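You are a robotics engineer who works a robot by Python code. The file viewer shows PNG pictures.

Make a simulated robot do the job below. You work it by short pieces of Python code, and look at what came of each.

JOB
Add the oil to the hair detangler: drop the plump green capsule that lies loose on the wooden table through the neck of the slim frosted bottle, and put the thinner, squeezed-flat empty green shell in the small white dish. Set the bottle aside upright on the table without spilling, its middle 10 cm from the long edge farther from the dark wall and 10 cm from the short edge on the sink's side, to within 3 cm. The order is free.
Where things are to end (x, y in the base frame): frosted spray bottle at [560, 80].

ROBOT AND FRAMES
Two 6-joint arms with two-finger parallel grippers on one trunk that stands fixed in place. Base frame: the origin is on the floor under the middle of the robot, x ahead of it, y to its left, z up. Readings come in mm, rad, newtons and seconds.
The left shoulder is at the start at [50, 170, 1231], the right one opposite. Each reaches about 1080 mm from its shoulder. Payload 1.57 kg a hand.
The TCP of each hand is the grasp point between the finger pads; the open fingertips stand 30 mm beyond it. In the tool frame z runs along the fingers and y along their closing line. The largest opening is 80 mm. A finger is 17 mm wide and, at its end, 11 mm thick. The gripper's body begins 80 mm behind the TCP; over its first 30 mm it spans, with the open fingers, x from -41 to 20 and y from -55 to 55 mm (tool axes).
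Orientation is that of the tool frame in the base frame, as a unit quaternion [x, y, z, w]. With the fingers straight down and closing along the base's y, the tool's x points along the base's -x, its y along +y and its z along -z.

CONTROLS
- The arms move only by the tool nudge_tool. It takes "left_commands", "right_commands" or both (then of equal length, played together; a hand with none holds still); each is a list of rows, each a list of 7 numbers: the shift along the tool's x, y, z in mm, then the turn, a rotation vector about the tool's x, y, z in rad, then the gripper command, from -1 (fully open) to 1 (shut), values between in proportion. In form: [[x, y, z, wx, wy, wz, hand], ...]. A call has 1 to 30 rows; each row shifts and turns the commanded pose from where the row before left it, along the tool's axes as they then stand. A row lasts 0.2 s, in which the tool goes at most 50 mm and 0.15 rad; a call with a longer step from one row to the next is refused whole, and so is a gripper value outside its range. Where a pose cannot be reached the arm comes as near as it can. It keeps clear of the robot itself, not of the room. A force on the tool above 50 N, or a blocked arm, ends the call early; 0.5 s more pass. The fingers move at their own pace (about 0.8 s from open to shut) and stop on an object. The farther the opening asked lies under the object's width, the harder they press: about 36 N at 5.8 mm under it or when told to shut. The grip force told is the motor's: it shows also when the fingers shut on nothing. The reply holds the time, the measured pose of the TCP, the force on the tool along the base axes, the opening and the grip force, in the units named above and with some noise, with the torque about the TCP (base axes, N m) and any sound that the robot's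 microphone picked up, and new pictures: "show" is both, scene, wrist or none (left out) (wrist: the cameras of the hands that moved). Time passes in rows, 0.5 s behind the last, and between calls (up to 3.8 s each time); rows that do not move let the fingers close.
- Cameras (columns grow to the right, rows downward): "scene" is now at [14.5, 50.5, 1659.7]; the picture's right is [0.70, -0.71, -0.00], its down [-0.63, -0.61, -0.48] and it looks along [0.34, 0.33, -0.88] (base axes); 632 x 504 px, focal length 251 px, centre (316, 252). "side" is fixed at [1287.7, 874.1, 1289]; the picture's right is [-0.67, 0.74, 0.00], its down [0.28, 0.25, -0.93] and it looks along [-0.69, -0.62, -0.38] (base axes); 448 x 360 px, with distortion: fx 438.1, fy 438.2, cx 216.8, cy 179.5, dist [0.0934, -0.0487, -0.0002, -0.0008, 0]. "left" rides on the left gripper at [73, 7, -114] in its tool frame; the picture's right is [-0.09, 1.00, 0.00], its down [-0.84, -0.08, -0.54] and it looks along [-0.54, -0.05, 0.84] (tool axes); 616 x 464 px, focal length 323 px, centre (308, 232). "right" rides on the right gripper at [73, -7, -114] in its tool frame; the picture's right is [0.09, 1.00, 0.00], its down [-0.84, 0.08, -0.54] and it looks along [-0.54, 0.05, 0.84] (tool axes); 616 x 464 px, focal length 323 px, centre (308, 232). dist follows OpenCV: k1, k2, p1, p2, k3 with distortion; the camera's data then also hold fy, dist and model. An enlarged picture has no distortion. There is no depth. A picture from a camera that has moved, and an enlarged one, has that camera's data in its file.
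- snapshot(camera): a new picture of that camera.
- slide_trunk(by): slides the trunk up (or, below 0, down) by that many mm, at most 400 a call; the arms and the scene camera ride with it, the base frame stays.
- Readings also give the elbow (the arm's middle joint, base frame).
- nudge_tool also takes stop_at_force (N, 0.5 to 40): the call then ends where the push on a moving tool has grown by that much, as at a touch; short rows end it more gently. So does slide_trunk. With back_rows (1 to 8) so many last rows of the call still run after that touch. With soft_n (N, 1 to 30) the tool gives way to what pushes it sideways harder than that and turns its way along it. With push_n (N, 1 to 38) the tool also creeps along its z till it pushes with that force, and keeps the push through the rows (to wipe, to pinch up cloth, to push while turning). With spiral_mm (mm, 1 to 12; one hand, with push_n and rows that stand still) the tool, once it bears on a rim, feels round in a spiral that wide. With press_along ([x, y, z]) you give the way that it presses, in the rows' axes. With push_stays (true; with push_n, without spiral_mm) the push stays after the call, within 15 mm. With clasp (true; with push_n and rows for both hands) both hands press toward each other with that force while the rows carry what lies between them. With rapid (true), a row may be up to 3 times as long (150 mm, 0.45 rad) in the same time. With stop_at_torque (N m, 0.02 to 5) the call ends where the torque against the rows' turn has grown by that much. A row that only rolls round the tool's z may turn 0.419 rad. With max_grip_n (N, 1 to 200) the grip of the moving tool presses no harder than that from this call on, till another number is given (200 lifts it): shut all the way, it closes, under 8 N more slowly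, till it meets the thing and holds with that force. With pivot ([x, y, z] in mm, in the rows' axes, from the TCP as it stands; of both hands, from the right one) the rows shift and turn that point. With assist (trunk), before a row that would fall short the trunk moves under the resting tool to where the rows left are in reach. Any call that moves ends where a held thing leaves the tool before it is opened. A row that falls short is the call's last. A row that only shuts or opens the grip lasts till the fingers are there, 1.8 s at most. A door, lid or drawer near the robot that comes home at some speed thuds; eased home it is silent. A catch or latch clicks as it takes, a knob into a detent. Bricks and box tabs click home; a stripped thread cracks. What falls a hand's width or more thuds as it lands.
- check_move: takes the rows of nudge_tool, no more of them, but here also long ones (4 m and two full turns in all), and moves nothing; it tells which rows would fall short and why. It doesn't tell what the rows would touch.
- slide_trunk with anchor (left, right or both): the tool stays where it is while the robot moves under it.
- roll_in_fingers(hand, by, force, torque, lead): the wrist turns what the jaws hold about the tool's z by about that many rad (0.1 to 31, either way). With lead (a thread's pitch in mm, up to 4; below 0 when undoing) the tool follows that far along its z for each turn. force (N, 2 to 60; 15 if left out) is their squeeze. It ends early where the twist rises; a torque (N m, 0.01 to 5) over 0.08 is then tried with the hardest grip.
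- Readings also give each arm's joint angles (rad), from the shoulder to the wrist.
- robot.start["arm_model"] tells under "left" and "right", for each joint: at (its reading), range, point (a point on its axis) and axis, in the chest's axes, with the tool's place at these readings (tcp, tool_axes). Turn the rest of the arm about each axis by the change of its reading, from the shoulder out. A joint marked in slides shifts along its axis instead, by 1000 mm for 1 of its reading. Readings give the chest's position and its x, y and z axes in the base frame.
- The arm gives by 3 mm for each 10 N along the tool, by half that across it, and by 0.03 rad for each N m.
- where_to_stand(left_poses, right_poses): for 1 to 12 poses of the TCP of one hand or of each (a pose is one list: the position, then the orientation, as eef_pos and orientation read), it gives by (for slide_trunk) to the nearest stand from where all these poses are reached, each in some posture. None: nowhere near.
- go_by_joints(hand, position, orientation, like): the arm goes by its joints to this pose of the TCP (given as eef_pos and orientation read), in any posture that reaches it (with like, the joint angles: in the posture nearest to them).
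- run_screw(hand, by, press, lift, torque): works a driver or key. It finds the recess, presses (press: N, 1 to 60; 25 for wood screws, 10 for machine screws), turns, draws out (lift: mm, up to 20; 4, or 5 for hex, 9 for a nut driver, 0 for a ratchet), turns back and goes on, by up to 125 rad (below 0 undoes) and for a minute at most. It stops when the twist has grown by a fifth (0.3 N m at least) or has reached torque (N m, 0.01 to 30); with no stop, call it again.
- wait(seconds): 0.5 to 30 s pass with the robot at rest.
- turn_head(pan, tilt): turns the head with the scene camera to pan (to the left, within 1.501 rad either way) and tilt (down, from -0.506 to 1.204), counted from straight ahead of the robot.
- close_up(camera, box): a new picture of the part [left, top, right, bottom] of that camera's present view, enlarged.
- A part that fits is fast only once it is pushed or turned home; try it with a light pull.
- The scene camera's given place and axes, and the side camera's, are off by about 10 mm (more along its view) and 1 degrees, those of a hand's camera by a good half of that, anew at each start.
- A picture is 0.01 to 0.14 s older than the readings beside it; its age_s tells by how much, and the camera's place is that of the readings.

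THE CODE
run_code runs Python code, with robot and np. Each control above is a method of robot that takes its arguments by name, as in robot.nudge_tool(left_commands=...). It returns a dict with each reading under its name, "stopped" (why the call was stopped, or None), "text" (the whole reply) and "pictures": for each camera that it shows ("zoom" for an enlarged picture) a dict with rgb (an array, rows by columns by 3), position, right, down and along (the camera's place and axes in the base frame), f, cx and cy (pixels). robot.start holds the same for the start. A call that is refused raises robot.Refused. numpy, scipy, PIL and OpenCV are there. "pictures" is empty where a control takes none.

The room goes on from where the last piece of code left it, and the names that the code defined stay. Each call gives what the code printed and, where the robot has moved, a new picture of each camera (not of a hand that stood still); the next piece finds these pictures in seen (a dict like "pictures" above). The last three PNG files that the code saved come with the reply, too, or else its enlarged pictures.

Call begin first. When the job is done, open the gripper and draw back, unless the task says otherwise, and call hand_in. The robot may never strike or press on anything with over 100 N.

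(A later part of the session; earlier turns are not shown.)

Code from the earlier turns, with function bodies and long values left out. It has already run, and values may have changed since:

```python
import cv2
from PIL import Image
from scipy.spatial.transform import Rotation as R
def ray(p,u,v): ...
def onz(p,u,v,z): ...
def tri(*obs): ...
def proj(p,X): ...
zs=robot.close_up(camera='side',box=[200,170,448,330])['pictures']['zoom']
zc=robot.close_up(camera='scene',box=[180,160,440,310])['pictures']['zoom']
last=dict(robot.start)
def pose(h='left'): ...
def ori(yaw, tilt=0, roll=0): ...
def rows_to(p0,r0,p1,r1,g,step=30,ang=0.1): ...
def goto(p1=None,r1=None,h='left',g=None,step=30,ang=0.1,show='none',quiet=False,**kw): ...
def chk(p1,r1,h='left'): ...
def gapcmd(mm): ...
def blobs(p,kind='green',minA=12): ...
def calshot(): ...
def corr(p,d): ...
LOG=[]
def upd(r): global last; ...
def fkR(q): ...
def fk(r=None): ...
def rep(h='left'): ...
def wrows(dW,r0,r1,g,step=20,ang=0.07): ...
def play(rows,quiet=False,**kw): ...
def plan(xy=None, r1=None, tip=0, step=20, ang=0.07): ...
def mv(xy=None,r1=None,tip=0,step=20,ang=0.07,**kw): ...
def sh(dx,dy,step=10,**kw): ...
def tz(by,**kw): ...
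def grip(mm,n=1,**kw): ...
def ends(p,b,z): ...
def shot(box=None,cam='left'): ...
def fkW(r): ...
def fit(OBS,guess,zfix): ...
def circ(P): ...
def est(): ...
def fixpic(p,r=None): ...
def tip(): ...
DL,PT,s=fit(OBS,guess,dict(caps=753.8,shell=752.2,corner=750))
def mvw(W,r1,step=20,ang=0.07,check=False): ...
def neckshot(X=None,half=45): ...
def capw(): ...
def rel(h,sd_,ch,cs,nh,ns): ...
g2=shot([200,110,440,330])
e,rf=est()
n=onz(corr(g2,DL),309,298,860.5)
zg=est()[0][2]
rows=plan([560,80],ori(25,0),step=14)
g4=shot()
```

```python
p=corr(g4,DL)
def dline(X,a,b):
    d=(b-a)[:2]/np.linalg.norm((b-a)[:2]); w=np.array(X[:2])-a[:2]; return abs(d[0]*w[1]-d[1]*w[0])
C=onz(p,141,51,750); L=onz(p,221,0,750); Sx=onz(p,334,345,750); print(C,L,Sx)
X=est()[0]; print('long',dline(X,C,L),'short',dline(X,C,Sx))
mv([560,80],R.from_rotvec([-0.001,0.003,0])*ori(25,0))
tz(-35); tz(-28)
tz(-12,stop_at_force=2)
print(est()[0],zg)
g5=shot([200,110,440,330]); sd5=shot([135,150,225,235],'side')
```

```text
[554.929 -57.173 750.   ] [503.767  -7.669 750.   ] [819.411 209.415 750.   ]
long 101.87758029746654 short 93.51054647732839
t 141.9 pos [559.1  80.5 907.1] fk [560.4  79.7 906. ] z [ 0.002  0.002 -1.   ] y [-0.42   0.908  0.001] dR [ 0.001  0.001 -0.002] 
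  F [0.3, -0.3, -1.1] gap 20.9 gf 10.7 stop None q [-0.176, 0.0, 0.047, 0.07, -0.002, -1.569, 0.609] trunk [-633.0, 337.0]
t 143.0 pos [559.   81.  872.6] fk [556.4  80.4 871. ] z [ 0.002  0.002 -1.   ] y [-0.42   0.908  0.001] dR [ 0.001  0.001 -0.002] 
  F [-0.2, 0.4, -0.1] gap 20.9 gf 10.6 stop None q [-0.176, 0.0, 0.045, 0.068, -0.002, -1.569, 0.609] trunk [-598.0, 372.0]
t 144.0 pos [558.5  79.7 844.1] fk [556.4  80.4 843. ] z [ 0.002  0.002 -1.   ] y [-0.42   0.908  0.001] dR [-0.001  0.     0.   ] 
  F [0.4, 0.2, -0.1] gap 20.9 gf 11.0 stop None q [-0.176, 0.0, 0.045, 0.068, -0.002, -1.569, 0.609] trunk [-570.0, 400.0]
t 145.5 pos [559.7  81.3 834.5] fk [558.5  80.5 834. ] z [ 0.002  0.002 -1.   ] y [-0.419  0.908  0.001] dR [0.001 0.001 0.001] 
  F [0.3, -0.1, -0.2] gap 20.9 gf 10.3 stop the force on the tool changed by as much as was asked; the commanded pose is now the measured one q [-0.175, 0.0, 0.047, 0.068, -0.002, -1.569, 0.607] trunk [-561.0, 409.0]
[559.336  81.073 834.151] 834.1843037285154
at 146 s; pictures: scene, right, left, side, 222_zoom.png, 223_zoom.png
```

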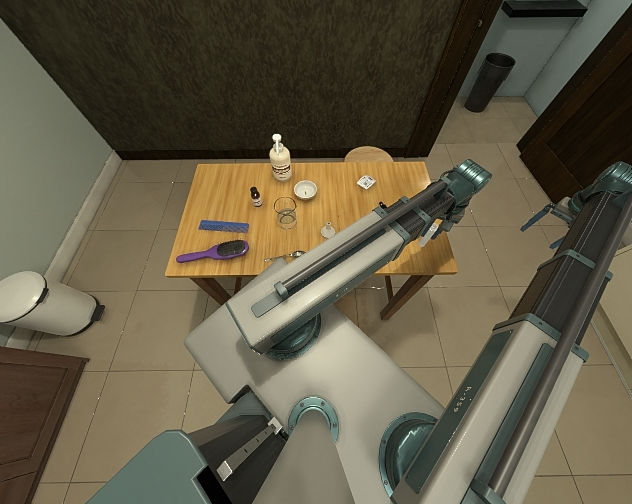

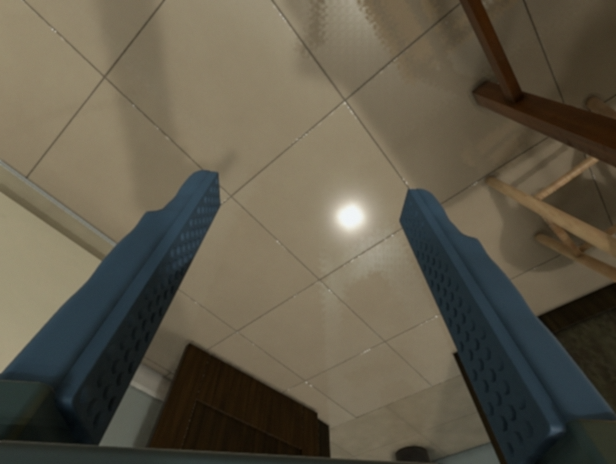

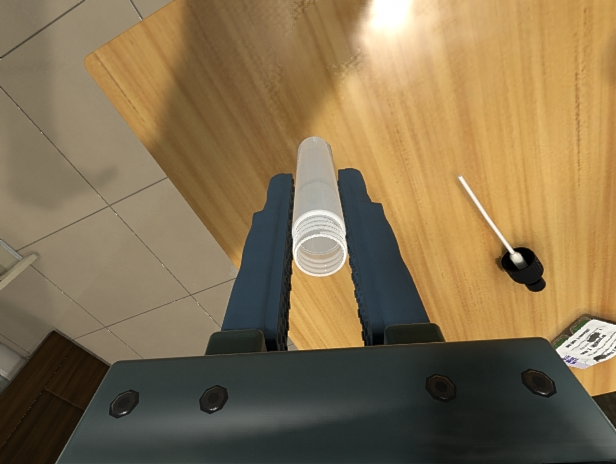

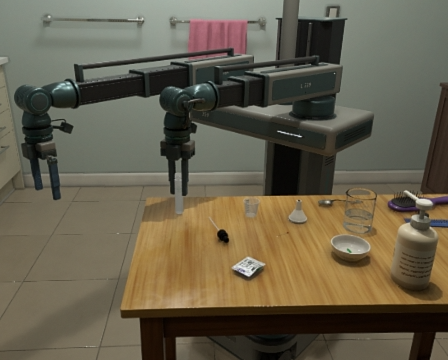

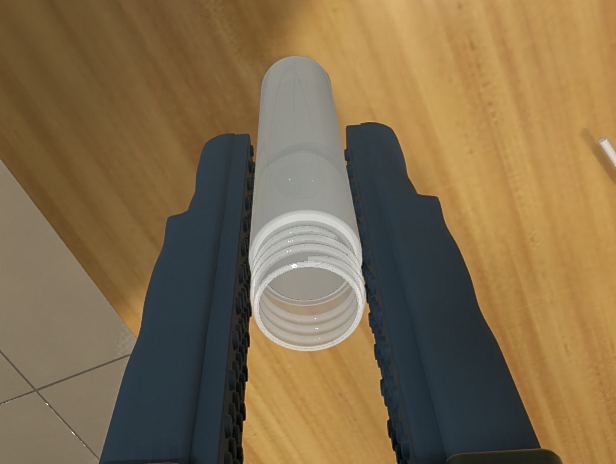

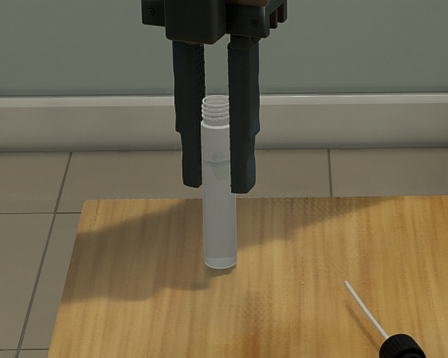

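```python
grip(25,n=3)
upd(robot.wait(seconds=1.0))
grip(50,n=3)
upd(robot.wait(seconds=1.0))
g5=shot([200,110,440,330]); sd5=shot([135,150,225,235],'side')
```

```text
t 146.9 pos [559.2  79.6 834.6] fk [558.4  80.  834. ] z [ 0.002  0.002 -1.   ] y [-0.42   0.908  0.001] dR [0.001 0.001 0.   ] 
  F [-0.2, 1.0, 1.0] gap 24.9 gf 0.1 stop None q [-0.176, 0.0, 0.047, 0.068, -0.002, -1.569, 0.609] trunk [-561.0, 409.0]
t 149.4 pos [559.9  81.7 835.6] fk [558.1  80.6 834. ] z [ 0.     0.002 -1.   ] y [-0.419  0.908  0.002] dR [-0.     0.001  0.001] 
  F [-0.3, -0.6, 0.0] gap 50.0 gf 0.1 stop None q [-0.175, 0.0, 0.047, 0.068, -0.002, -1.571, 0.607] trunk [-561.0, 409.0]
at 150 s; pictures: scene, left, side, 229_zoom.png, 230_zoom.png
```

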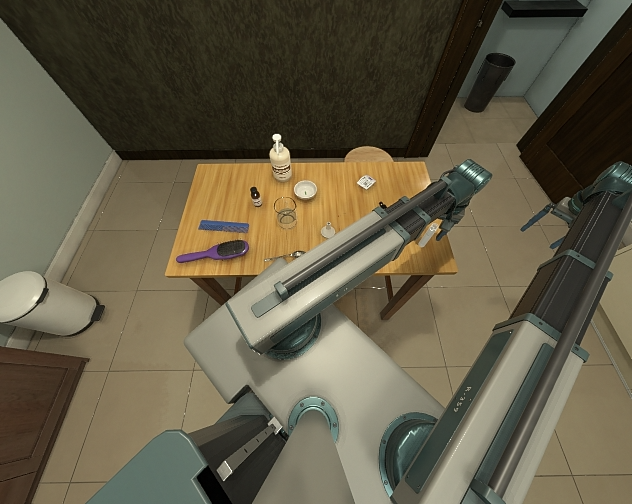

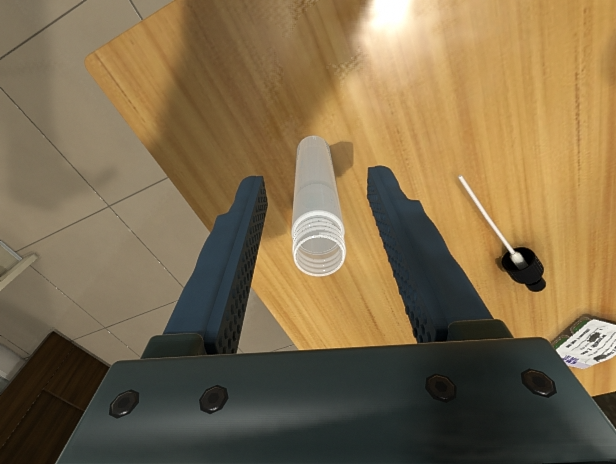

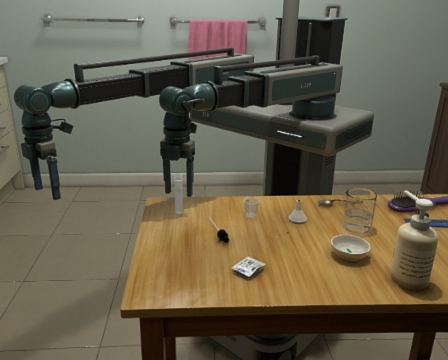

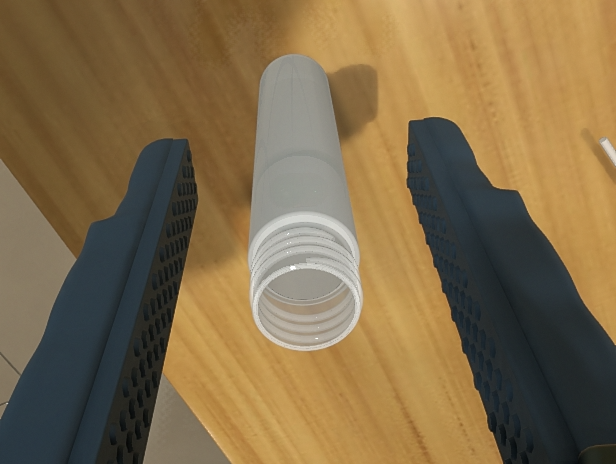

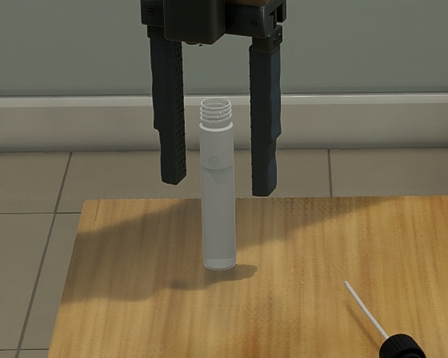

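```python
tz(175)
grip(80,max_grip_n=200)
mv([560+62,81+33],ori(25,0))
p=corr(shot(),DL); u,v=proj(p,[560,81,860]); print(u,v)
top=shot([int(u-40),max(0,int(v-30)),int(u+40),max(0,int(v-30))+60])
n=onz(corr(g5,DL),306,306,860.5); p5=corr(shot(),DL)
print('bottle',n,'long',dline(n,C,L),'short',dline(n,C,Sx))
mv([790,170],ori(0,0))
upd(robot.wait(seconds=2))
f1=shot([200,170,448,330],'side'); f2=shot([155,165,205,220],'side'); f3=shot([180,160,440,310],'scene')
def im(x): return x['rgb'].astype(np.uint8)
Image.fromarray(np.hstack([im(zs),im(f1)])).save('cmp_side.png')
Image.fromarray(np.hstack([im(zc),im(f3)])).save('cmp_scene.png')
Image.fromarray(np.hstack([im(top),cv2.resize(im(f2),(577,464))])).save('bottle.png')
print([l['time_s'] for l in LOG if 'sound' in l['text'].lower()])
```

```text
t 153.0 pos [ 559.4   80.7 1009.8] fk [ 560.    80.3 1009. ] z [ 0.     0.002 -1.   ] y [-0.421  0.907  0.002] dR [-0.     0.001  0.002] 
  F [0.2, -0.6, 0.2] gap 50.0 gf 0.0 stop None q [-0.175, 0.0, 0.047, 0.07, -0.002, -1.571, 0.609] trunk [-736.0, 234.0]
t 153.7 pos [ 558.9   80.6 1009.9] fk [ 559.6   80.3 1009. ] z [-0.002  0.002 -1.   ] y [-0.421  0.907  0.003] dR [-0.001  0.001 -0.001] 
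  F [0.2, 0.3, 0.1] gap 79.9 gf 0.1 stop None q [-0.175, 0.0, 0.047, 0.07, -0.002, -1.573, 0.609] trunk [-736.0, 234.0]
t 154.9 pos [ 621.5  112.6 1010.6] fk [ 620.6  113.3 1009. ] z [-0.002  0.    -1.   ] y [-0.42   0.908  0.001] dR [-0.001 -0.     0.   ] 
  F [0.0, 0.4, 0.5] gap 79.9 gf 0.2 stop None q [-0.099, 0.0, 0.075, 0.098, 0.0, -1.573, 0.532] trunk [-736.0, 234.0]
299.5936914913501 25.370806065468628
bottle [560.701  81.816 860.5  ] long 103.89886203117896 short 93.79164427400502
t 157.3 pos [ 790.1  172.  1008.7] fk [ 790.7  171.5 1009. ] z [ 0.004  0.    -1.   ] y [-0.004  1.    -0.   ] dR [ 0. -0. -0.] 
  F [0.0, 0.4, -0.2] gap 79.9 gf 0.0 stop None q [0.002, 0.0, 0.159, 0.18, 0.0, -1.567, 0.002] trunk [-736.0, 234.0]
[]
at 159 s; pictures: scene, right, left, side, cmp_side.png, cmp_scene.png, bottle.png
```

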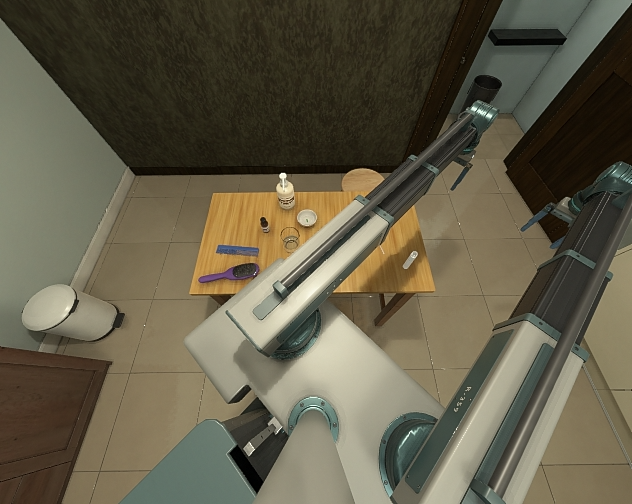

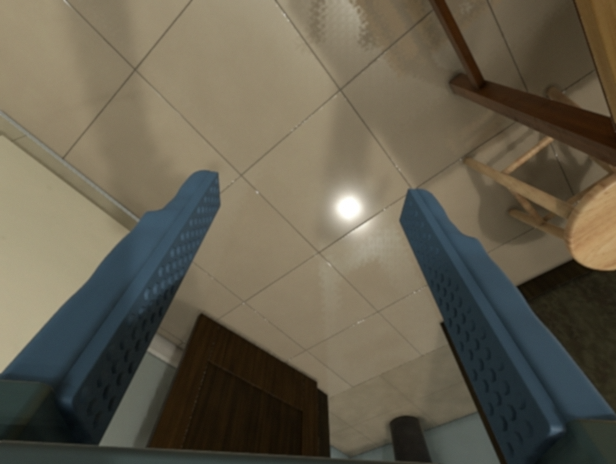

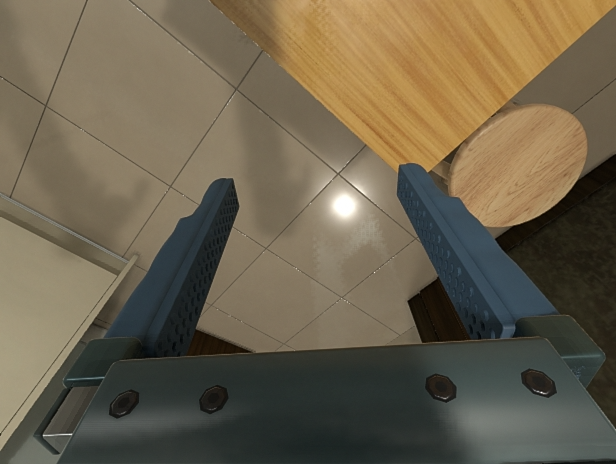

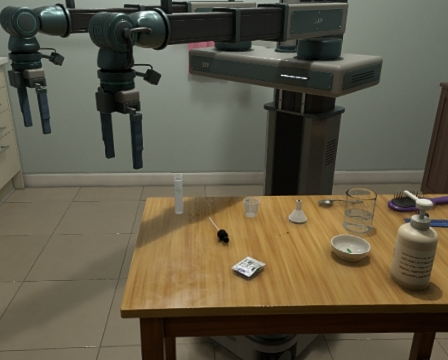

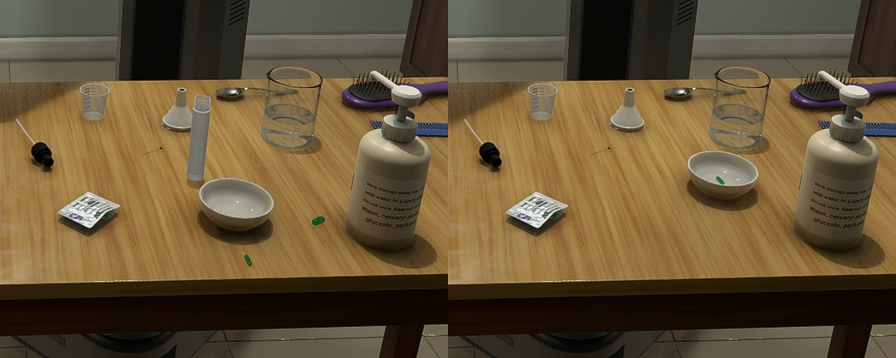

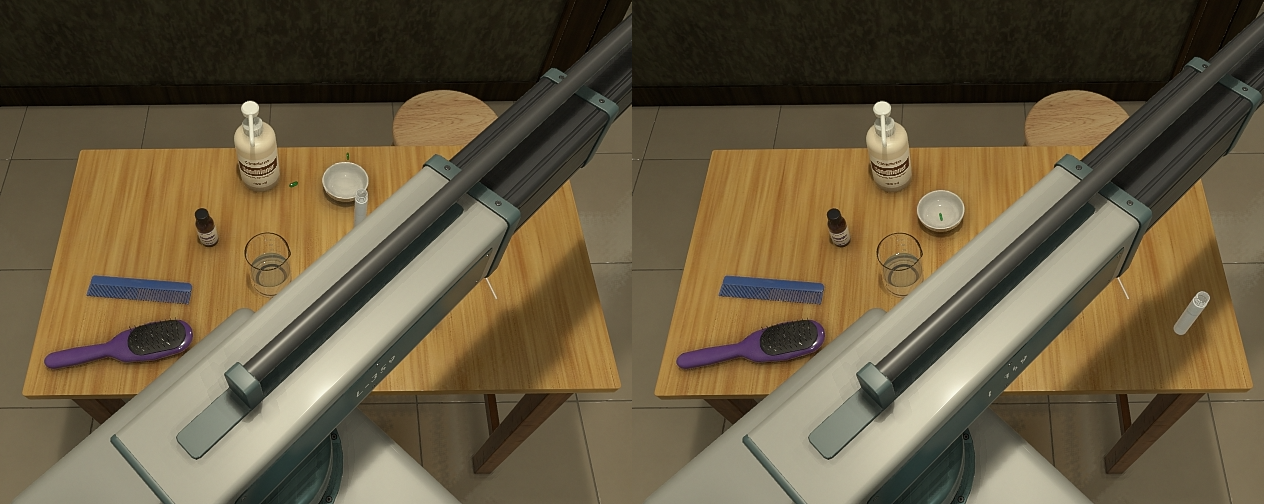

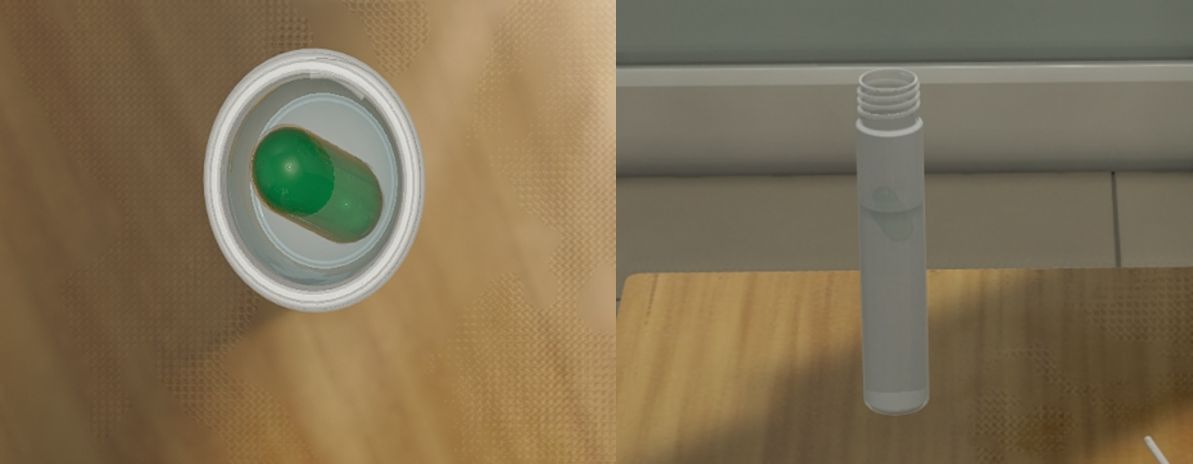

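Request:
hand_in()

```text
Handed in.
```

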